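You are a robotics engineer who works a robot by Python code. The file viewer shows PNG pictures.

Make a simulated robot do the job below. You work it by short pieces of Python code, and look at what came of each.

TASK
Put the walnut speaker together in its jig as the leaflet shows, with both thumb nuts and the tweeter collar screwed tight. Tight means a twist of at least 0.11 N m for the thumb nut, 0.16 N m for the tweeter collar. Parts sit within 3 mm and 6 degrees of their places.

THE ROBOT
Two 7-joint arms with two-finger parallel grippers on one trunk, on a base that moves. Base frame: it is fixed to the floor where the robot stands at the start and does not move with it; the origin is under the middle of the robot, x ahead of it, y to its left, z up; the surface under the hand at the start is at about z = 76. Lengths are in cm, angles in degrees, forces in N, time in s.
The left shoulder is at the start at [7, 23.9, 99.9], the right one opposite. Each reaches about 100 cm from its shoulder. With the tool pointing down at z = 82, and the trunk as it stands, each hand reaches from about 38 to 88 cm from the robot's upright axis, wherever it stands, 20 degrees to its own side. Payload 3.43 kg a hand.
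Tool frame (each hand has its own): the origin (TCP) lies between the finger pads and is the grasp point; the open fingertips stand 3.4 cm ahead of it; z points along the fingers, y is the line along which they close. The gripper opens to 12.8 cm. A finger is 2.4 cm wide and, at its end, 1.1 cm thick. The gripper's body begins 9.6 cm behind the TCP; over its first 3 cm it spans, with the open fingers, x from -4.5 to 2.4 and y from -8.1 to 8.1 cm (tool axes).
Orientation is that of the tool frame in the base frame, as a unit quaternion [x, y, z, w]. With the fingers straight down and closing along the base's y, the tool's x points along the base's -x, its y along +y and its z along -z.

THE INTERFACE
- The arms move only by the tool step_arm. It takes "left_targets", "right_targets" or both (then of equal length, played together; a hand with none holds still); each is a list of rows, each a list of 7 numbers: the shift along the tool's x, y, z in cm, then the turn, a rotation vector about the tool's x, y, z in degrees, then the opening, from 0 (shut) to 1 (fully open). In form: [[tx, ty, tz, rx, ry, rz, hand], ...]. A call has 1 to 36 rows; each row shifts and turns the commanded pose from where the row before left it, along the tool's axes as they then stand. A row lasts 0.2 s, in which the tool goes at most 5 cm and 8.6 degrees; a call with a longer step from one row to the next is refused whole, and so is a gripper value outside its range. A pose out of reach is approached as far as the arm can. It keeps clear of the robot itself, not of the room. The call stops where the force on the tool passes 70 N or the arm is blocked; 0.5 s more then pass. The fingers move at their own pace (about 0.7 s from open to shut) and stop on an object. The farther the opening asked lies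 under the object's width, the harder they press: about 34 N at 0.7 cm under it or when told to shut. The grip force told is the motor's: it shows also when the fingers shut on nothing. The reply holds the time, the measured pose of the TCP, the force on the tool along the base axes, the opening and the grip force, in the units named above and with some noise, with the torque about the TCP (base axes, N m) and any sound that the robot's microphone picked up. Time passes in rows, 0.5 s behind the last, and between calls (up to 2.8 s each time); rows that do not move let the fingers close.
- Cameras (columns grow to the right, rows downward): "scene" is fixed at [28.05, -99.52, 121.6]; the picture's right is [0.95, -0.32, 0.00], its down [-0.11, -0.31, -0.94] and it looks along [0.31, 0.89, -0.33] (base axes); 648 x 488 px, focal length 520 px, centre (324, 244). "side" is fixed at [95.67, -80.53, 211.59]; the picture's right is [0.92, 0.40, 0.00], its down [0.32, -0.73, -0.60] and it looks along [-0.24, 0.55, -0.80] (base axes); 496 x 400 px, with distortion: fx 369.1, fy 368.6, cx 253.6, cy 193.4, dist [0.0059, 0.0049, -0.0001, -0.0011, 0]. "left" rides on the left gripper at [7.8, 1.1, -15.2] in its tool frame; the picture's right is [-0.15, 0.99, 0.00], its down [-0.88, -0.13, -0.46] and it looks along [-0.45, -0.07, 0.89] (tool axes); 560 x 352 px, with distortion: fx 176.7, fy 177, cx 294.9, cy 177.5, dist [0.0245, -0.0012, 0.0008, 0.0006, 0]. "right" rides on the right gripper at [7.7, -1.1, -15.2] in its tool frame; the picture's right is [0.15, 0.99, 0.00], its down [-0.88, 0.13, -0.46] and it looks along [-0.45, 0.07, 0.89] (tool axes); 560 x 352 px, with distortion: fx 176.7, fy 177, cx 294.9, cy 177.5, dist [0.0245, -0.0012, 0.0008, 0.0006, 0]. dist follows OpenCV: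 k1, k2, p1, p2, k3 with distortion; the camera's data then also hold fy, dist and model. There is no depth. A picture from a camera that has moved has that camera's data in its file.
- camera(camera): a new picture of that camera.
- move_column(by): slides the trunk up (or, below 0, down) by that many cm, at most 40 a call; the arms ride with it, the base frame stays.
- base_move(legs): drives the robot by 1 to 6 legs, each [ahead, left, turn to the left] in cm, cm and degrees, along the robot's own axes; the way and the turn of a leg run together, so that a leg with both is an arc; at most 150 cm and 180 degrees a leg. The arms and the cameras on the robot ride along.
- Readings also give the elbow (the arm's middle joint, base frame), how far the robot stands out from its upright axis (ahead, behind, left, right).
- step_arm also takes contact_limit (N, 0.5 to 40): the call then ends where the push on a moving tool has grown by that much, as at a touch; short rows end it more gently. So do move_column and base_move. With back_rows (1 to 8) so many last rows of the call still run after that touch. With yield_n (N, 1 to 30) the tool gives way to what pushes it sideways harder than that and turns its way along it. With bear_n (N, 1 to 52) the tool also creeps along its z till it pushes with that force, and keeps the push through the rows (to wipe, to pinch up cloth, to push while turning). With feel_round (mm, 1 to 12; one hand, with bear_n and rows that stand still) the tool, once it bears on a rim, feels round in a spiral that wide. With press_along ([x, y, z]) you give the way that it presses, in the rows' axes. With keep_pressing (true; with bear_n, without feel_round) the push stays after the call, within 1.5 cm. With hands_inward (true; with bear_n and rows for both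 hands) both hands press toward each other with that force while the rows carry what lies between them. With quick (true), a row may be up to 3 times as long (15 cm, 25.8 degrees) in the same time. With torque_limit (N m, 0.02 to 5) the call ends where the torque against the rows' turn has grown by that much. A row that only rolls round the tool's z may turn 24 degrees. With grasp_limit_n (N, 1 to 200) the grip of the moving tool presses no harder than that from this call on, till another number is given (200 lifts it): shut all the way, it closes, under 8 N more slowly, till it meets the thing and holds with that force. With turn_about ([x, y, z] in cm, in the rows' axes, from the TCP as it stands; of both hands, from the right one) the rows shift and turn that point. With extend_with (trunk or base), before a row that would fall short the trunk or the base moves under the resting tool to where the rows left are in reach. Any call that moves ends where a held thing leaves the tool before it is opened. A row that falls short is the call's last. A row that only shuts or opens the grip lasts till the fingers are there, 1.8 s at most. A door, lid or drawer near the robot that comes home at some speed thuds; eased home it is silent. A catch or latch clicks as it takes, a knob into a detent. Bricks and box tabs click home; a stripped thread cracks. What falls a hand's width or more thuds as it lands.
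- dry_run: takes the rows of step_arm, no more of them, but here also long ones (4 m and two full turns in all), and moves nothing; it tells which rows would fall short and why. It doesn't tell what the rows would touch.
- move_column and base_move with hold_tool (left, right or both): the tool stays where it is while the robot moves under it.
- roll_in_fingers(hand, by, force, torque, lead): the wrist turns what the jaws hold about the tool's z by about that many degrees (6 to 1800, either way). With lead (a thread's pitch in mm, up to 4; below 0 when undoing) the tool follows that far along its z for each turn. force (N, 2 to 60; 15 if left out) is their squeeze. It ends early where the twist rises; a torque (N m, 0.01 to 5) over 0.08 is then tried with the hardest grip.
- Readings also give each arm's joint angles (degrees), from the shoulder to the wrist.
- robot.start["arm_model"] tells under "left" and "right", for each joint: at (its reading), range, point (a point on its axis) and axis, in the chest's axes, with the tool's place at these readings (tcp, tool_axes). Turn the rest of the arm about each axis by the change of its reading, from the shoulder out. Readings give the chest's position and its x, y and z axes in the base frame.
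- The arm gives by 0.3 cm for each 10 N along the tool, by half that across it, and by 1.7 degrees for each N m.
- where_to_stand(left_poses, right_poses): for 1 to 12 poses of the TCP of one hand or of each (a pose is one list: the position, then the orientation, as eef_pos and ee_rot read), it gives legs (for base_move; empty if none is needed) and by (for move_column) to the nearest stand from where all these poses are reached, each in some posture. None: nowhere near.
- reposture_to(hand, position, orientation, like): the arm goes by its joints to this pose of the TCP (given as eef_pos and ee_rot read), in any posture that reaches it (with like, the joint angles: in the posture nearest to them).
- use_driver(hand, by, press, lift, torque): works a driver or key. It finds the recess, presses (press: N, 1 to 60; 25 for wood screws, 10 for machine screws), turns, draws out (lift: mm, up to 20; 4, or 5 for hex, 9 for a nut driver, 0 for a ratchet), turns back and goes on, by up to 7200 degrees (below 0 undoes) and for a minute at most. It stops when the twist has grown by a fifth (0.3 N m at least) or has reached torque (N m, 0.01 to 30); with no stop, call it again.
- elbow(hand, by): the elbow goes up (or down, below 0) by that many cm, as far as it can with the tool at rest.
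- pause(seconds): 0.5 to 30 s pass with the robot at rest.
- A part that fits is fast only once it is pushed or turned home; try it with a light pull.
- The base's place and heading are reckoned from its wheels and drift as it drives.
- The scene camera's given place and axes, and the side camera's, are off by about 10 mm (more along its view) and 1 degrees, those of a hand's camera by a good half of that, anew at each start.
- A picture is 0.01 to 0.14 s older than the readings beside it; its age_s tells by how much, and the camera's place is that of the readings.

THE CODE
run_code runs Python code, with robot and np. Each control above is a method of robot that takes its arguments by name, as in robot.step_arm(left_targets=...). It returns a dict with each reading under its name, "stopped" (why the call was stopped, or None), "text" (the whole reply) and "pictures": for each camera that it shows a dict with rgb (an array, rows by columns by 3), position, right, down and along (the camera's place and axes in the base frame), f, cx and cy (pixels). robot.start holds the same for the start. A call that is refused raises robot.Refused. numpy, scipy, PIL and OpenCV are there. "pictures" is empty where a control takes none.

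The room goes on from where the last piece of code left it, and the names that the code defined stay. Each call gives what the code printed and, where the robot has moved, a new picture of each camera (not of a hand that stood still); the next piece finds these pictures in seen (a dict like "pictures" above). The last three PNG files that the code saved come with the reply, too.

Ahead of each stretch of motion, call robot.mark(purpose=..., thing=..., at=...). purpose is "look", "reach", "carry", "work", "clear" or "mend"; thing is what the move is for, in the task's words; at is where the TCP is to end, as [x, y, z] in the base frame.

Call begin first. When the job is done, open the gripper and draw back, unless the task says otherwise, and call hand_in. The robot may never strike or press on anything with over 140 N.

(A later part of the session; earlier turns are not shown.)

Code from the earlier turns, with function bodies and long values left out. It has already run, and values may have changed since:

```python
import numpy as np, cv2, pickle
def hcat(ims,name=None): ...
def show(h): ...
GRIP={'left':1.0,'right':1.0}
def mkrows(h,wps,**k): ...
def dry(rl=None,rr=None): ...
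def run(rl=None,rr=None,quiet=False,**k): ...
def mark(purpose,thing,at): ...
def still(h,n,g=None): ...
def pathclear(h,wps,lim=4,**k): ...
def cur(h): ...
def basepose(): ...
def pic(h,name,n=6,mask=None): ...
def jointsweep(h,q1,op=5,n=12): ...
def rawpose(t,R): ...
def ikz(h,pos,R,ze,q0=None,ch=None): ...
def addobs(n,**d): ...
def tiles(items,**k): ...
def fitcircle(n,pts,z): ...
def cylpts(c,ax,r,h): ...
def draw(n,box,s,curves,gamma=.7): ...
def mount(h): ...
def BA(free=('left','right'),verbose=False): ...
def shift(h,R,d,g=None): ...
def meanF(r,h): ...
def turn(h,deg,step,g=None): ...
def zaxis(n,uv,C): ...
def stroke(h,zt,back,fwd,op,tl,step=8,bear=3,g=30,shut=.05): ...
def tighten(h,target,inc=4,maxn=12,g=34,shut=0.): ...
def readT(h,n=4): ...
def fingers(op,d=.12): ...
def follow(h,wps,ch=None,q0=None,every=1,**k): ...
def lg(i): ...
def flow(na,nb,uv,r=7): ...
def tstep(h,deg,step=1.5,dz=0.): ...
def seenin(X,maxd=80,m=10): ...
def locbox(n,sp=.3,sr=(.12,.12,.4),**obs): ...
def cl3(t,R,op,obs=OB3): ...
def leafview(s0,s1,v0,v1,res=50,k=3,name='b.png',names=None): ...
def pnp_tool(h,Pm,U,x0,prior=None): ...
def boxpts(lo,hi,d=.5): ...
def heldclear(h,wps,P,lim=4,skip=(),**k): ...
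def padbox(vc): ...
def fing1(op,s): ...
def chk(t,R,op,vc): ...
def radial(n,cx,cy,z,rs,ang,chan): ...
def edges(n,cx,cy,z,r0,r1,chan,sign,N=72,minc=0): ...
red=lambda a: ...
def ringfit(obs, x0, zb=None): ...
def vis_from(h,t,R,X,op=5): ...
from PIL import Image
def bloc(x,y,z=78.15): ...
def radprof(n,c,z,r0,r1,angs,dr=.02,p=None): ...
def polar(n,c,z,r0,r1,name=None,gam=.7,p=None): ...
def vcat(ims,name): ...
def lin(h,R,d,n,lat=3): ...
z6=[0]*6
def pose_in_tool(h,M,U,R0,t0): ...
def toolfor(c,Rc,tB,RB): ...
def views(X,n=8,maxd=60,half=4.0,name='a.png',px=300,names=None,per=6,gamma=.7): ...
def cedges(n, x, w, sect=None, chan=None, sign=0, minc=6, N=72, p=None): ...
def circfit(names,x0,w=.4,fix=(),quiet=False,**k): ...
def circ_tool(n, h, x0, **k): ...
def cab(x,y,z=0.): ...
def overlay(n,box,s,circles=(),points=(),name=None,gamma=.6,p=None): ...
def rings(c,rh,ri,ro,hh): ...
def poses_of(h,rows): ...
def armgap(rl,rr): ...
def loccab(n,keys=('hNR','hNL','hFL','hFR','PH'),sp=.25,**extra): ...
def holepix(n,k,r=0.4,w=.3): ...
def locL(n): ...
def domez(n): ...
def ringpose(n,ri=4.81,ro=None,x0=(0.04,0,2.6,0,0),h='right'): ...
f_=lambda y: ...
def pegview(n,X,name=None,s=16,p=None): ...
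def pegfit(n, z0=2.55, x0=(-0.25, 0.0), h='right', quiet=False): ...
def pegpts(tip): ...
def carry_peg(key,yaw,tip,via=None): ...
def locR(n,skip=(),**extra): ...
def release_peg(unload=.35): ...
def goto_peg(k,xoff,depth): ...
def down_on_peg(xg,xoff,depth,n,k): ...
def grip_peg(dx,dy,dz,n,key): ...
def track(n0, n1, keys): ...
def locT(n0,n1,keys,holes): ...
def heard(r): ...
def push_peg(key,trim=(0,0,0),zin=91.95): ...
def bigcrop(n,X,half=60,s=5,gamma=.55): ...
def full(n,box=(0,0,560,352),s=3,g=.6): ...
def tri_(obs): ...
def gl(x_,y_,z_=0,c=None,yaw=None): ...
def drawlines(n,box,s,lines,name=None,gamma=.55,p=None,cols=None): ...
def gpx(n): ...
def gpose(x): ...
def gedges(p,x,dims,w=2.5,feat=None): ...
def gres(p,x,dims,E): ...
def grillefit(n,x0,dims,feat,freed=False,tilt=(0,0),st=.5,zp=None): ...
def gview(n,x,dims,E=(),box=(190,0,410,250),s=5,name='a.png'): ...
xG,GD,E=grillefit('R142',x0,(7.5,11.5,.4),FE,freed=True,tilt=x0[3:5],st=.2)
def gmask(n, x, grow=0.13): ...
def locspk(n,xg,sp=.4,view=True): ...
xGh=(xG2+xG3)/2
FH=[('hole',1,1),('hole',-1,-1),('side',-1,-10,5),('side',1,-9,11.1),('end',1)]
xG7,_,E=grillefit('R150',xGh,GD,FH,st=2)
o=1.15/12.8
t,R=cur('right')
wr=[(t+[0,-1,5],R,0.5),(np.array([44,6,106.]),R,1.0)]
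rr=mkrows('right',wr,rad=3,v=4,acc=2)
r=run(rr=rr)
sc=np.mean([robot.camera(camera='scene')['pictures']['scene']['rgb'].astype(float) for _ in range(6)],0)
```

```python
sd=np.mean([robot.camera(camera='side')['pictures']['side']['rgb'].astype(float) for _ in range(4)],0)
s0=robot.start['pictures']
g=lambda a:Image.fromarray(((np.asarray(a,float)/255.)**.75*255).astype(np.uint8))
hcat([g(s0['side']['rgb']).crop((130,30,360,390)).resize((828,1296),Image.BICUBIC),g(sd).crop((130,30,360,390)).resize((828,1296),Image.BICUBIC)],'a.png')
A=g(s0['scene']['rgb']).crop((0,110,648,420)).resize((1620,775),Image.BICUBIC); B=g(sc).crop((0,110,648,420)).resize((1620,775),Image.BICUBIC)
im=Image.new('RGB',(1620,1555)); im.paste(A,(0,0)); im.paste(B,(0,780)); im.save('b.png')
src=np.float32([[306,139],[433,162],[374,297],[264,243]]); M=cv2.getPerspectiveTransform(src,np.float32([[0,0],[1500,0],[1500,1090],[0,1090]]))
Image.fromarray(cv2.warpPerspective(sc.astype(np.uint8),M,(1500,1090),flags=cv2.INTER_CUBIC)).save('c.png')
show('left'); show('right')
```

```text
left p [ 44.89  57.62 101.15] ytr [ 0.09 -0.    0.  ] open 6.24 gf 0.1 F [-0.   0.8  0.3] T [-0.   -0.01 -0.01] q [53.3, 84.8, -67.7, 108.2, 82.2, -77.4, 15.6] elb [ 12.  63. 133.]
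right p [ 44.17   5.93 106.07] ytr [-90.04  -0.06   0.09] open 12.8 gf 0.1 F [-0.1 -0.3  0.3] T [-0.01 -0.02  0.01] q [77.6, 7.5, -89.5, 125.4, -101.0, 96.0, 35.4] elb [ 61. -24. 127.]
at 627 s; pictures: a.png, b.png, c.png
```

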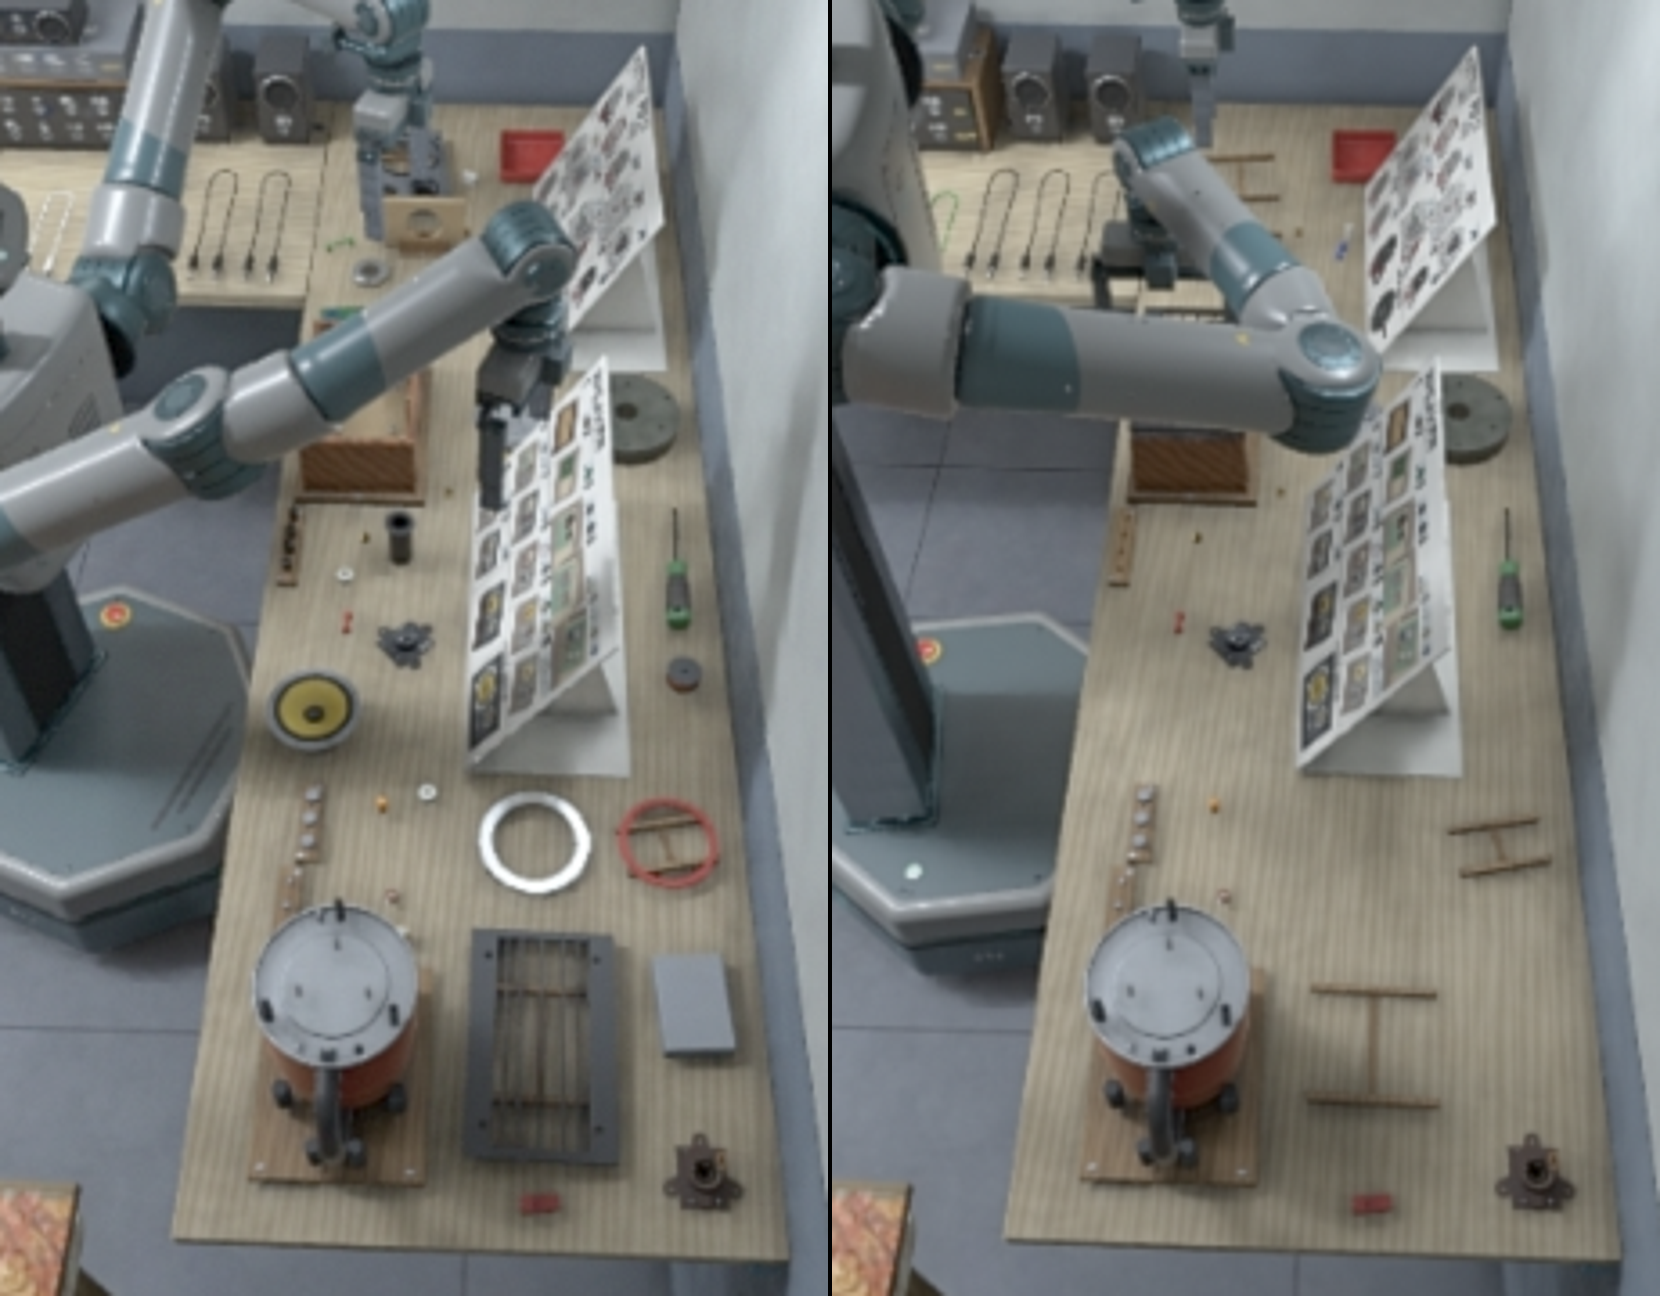

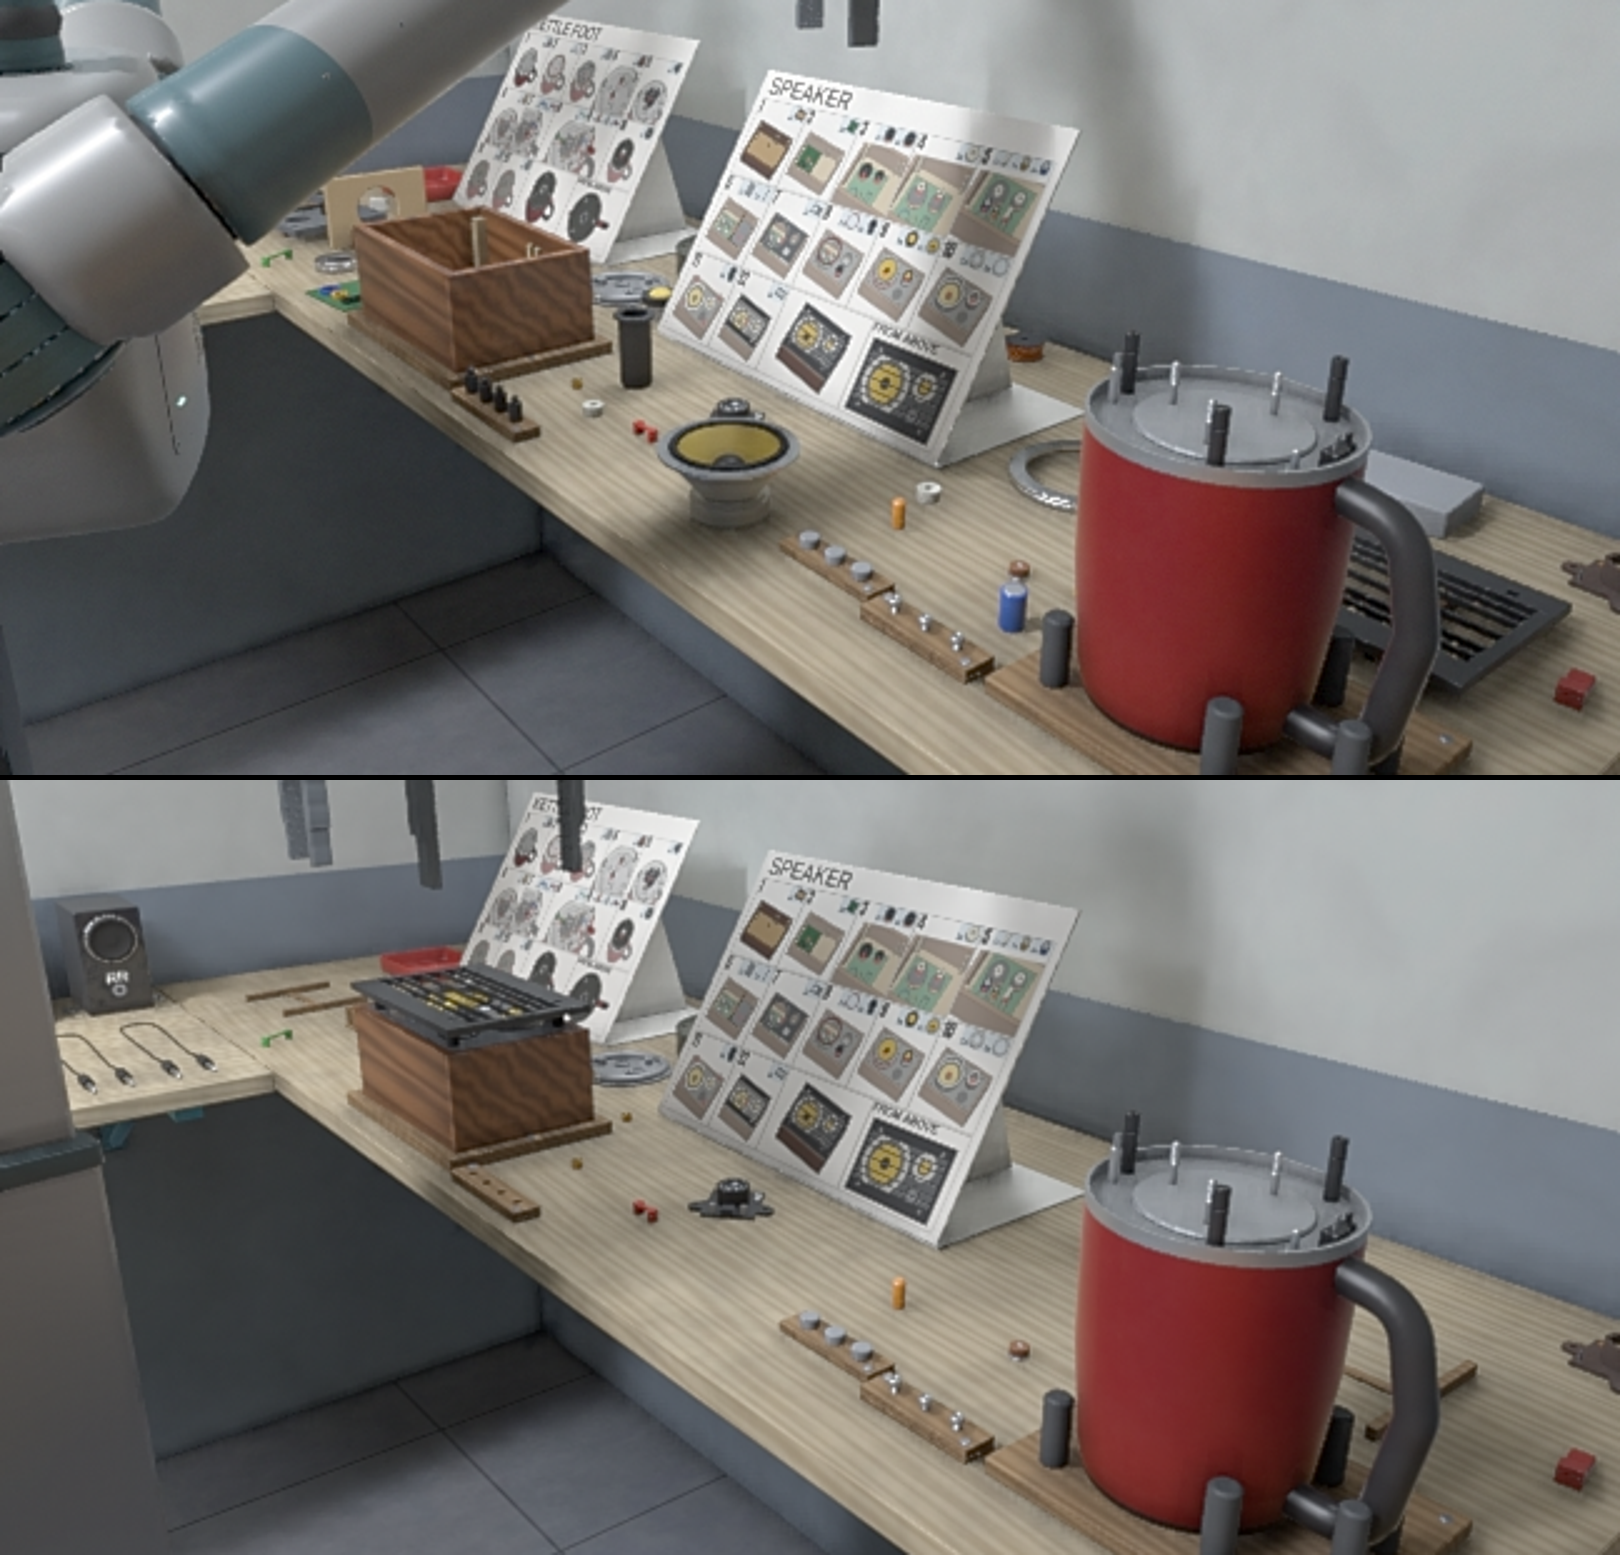

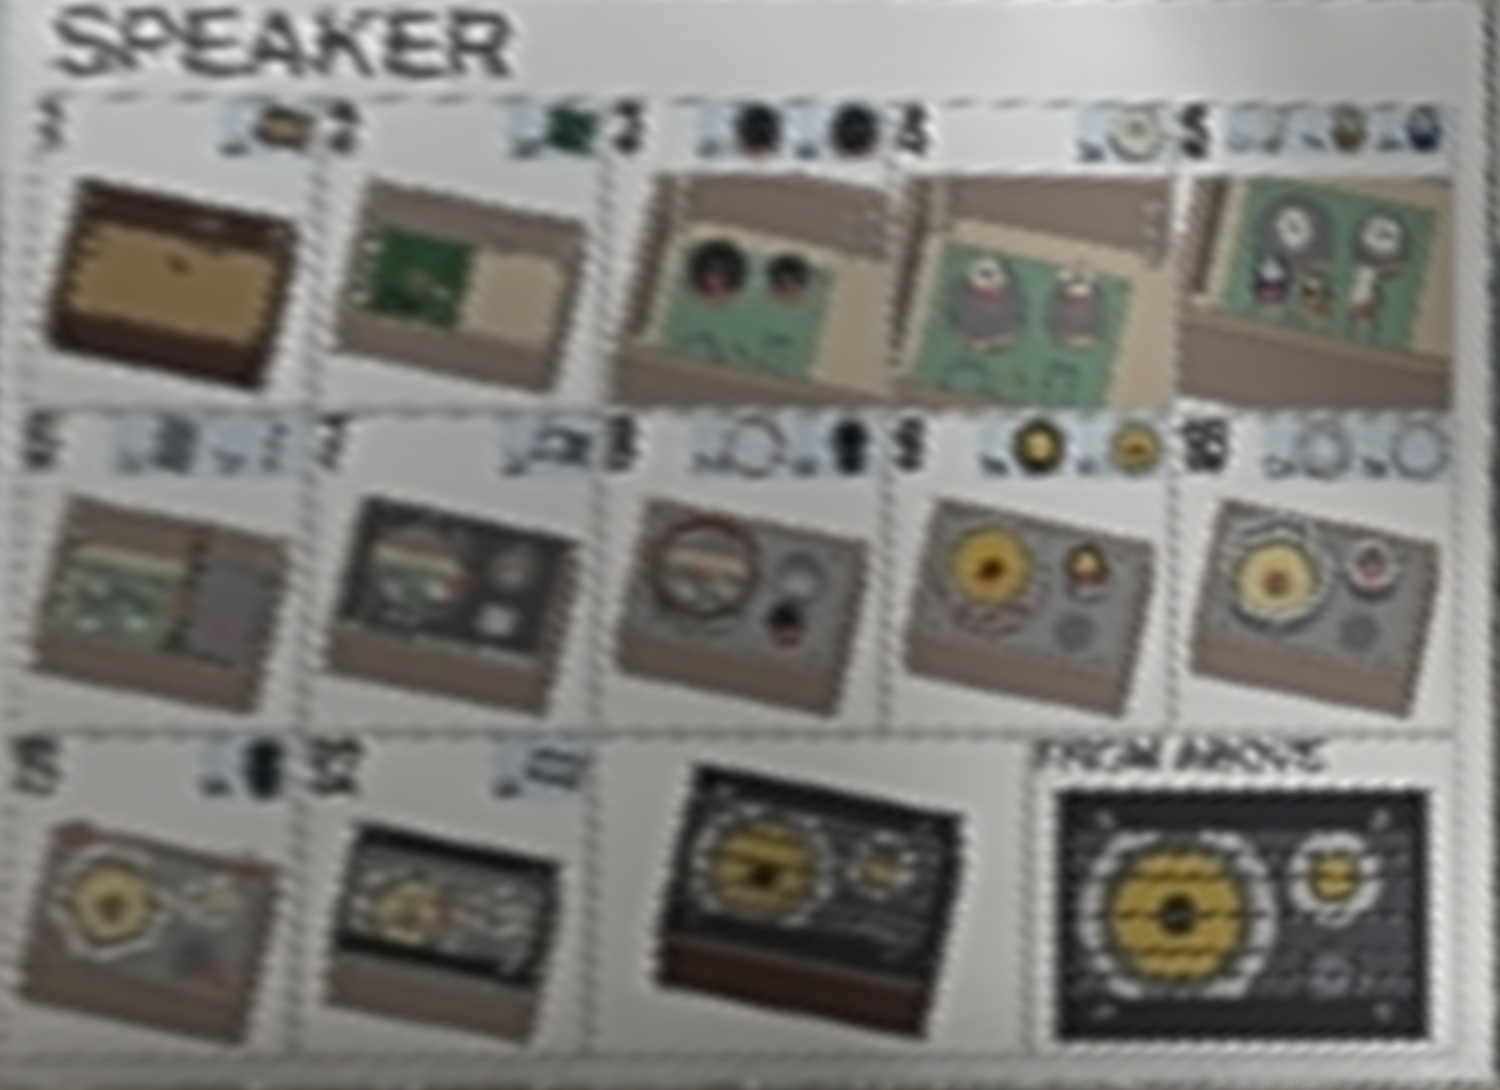

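Request:
hand_in()

```text
Handed in.
```

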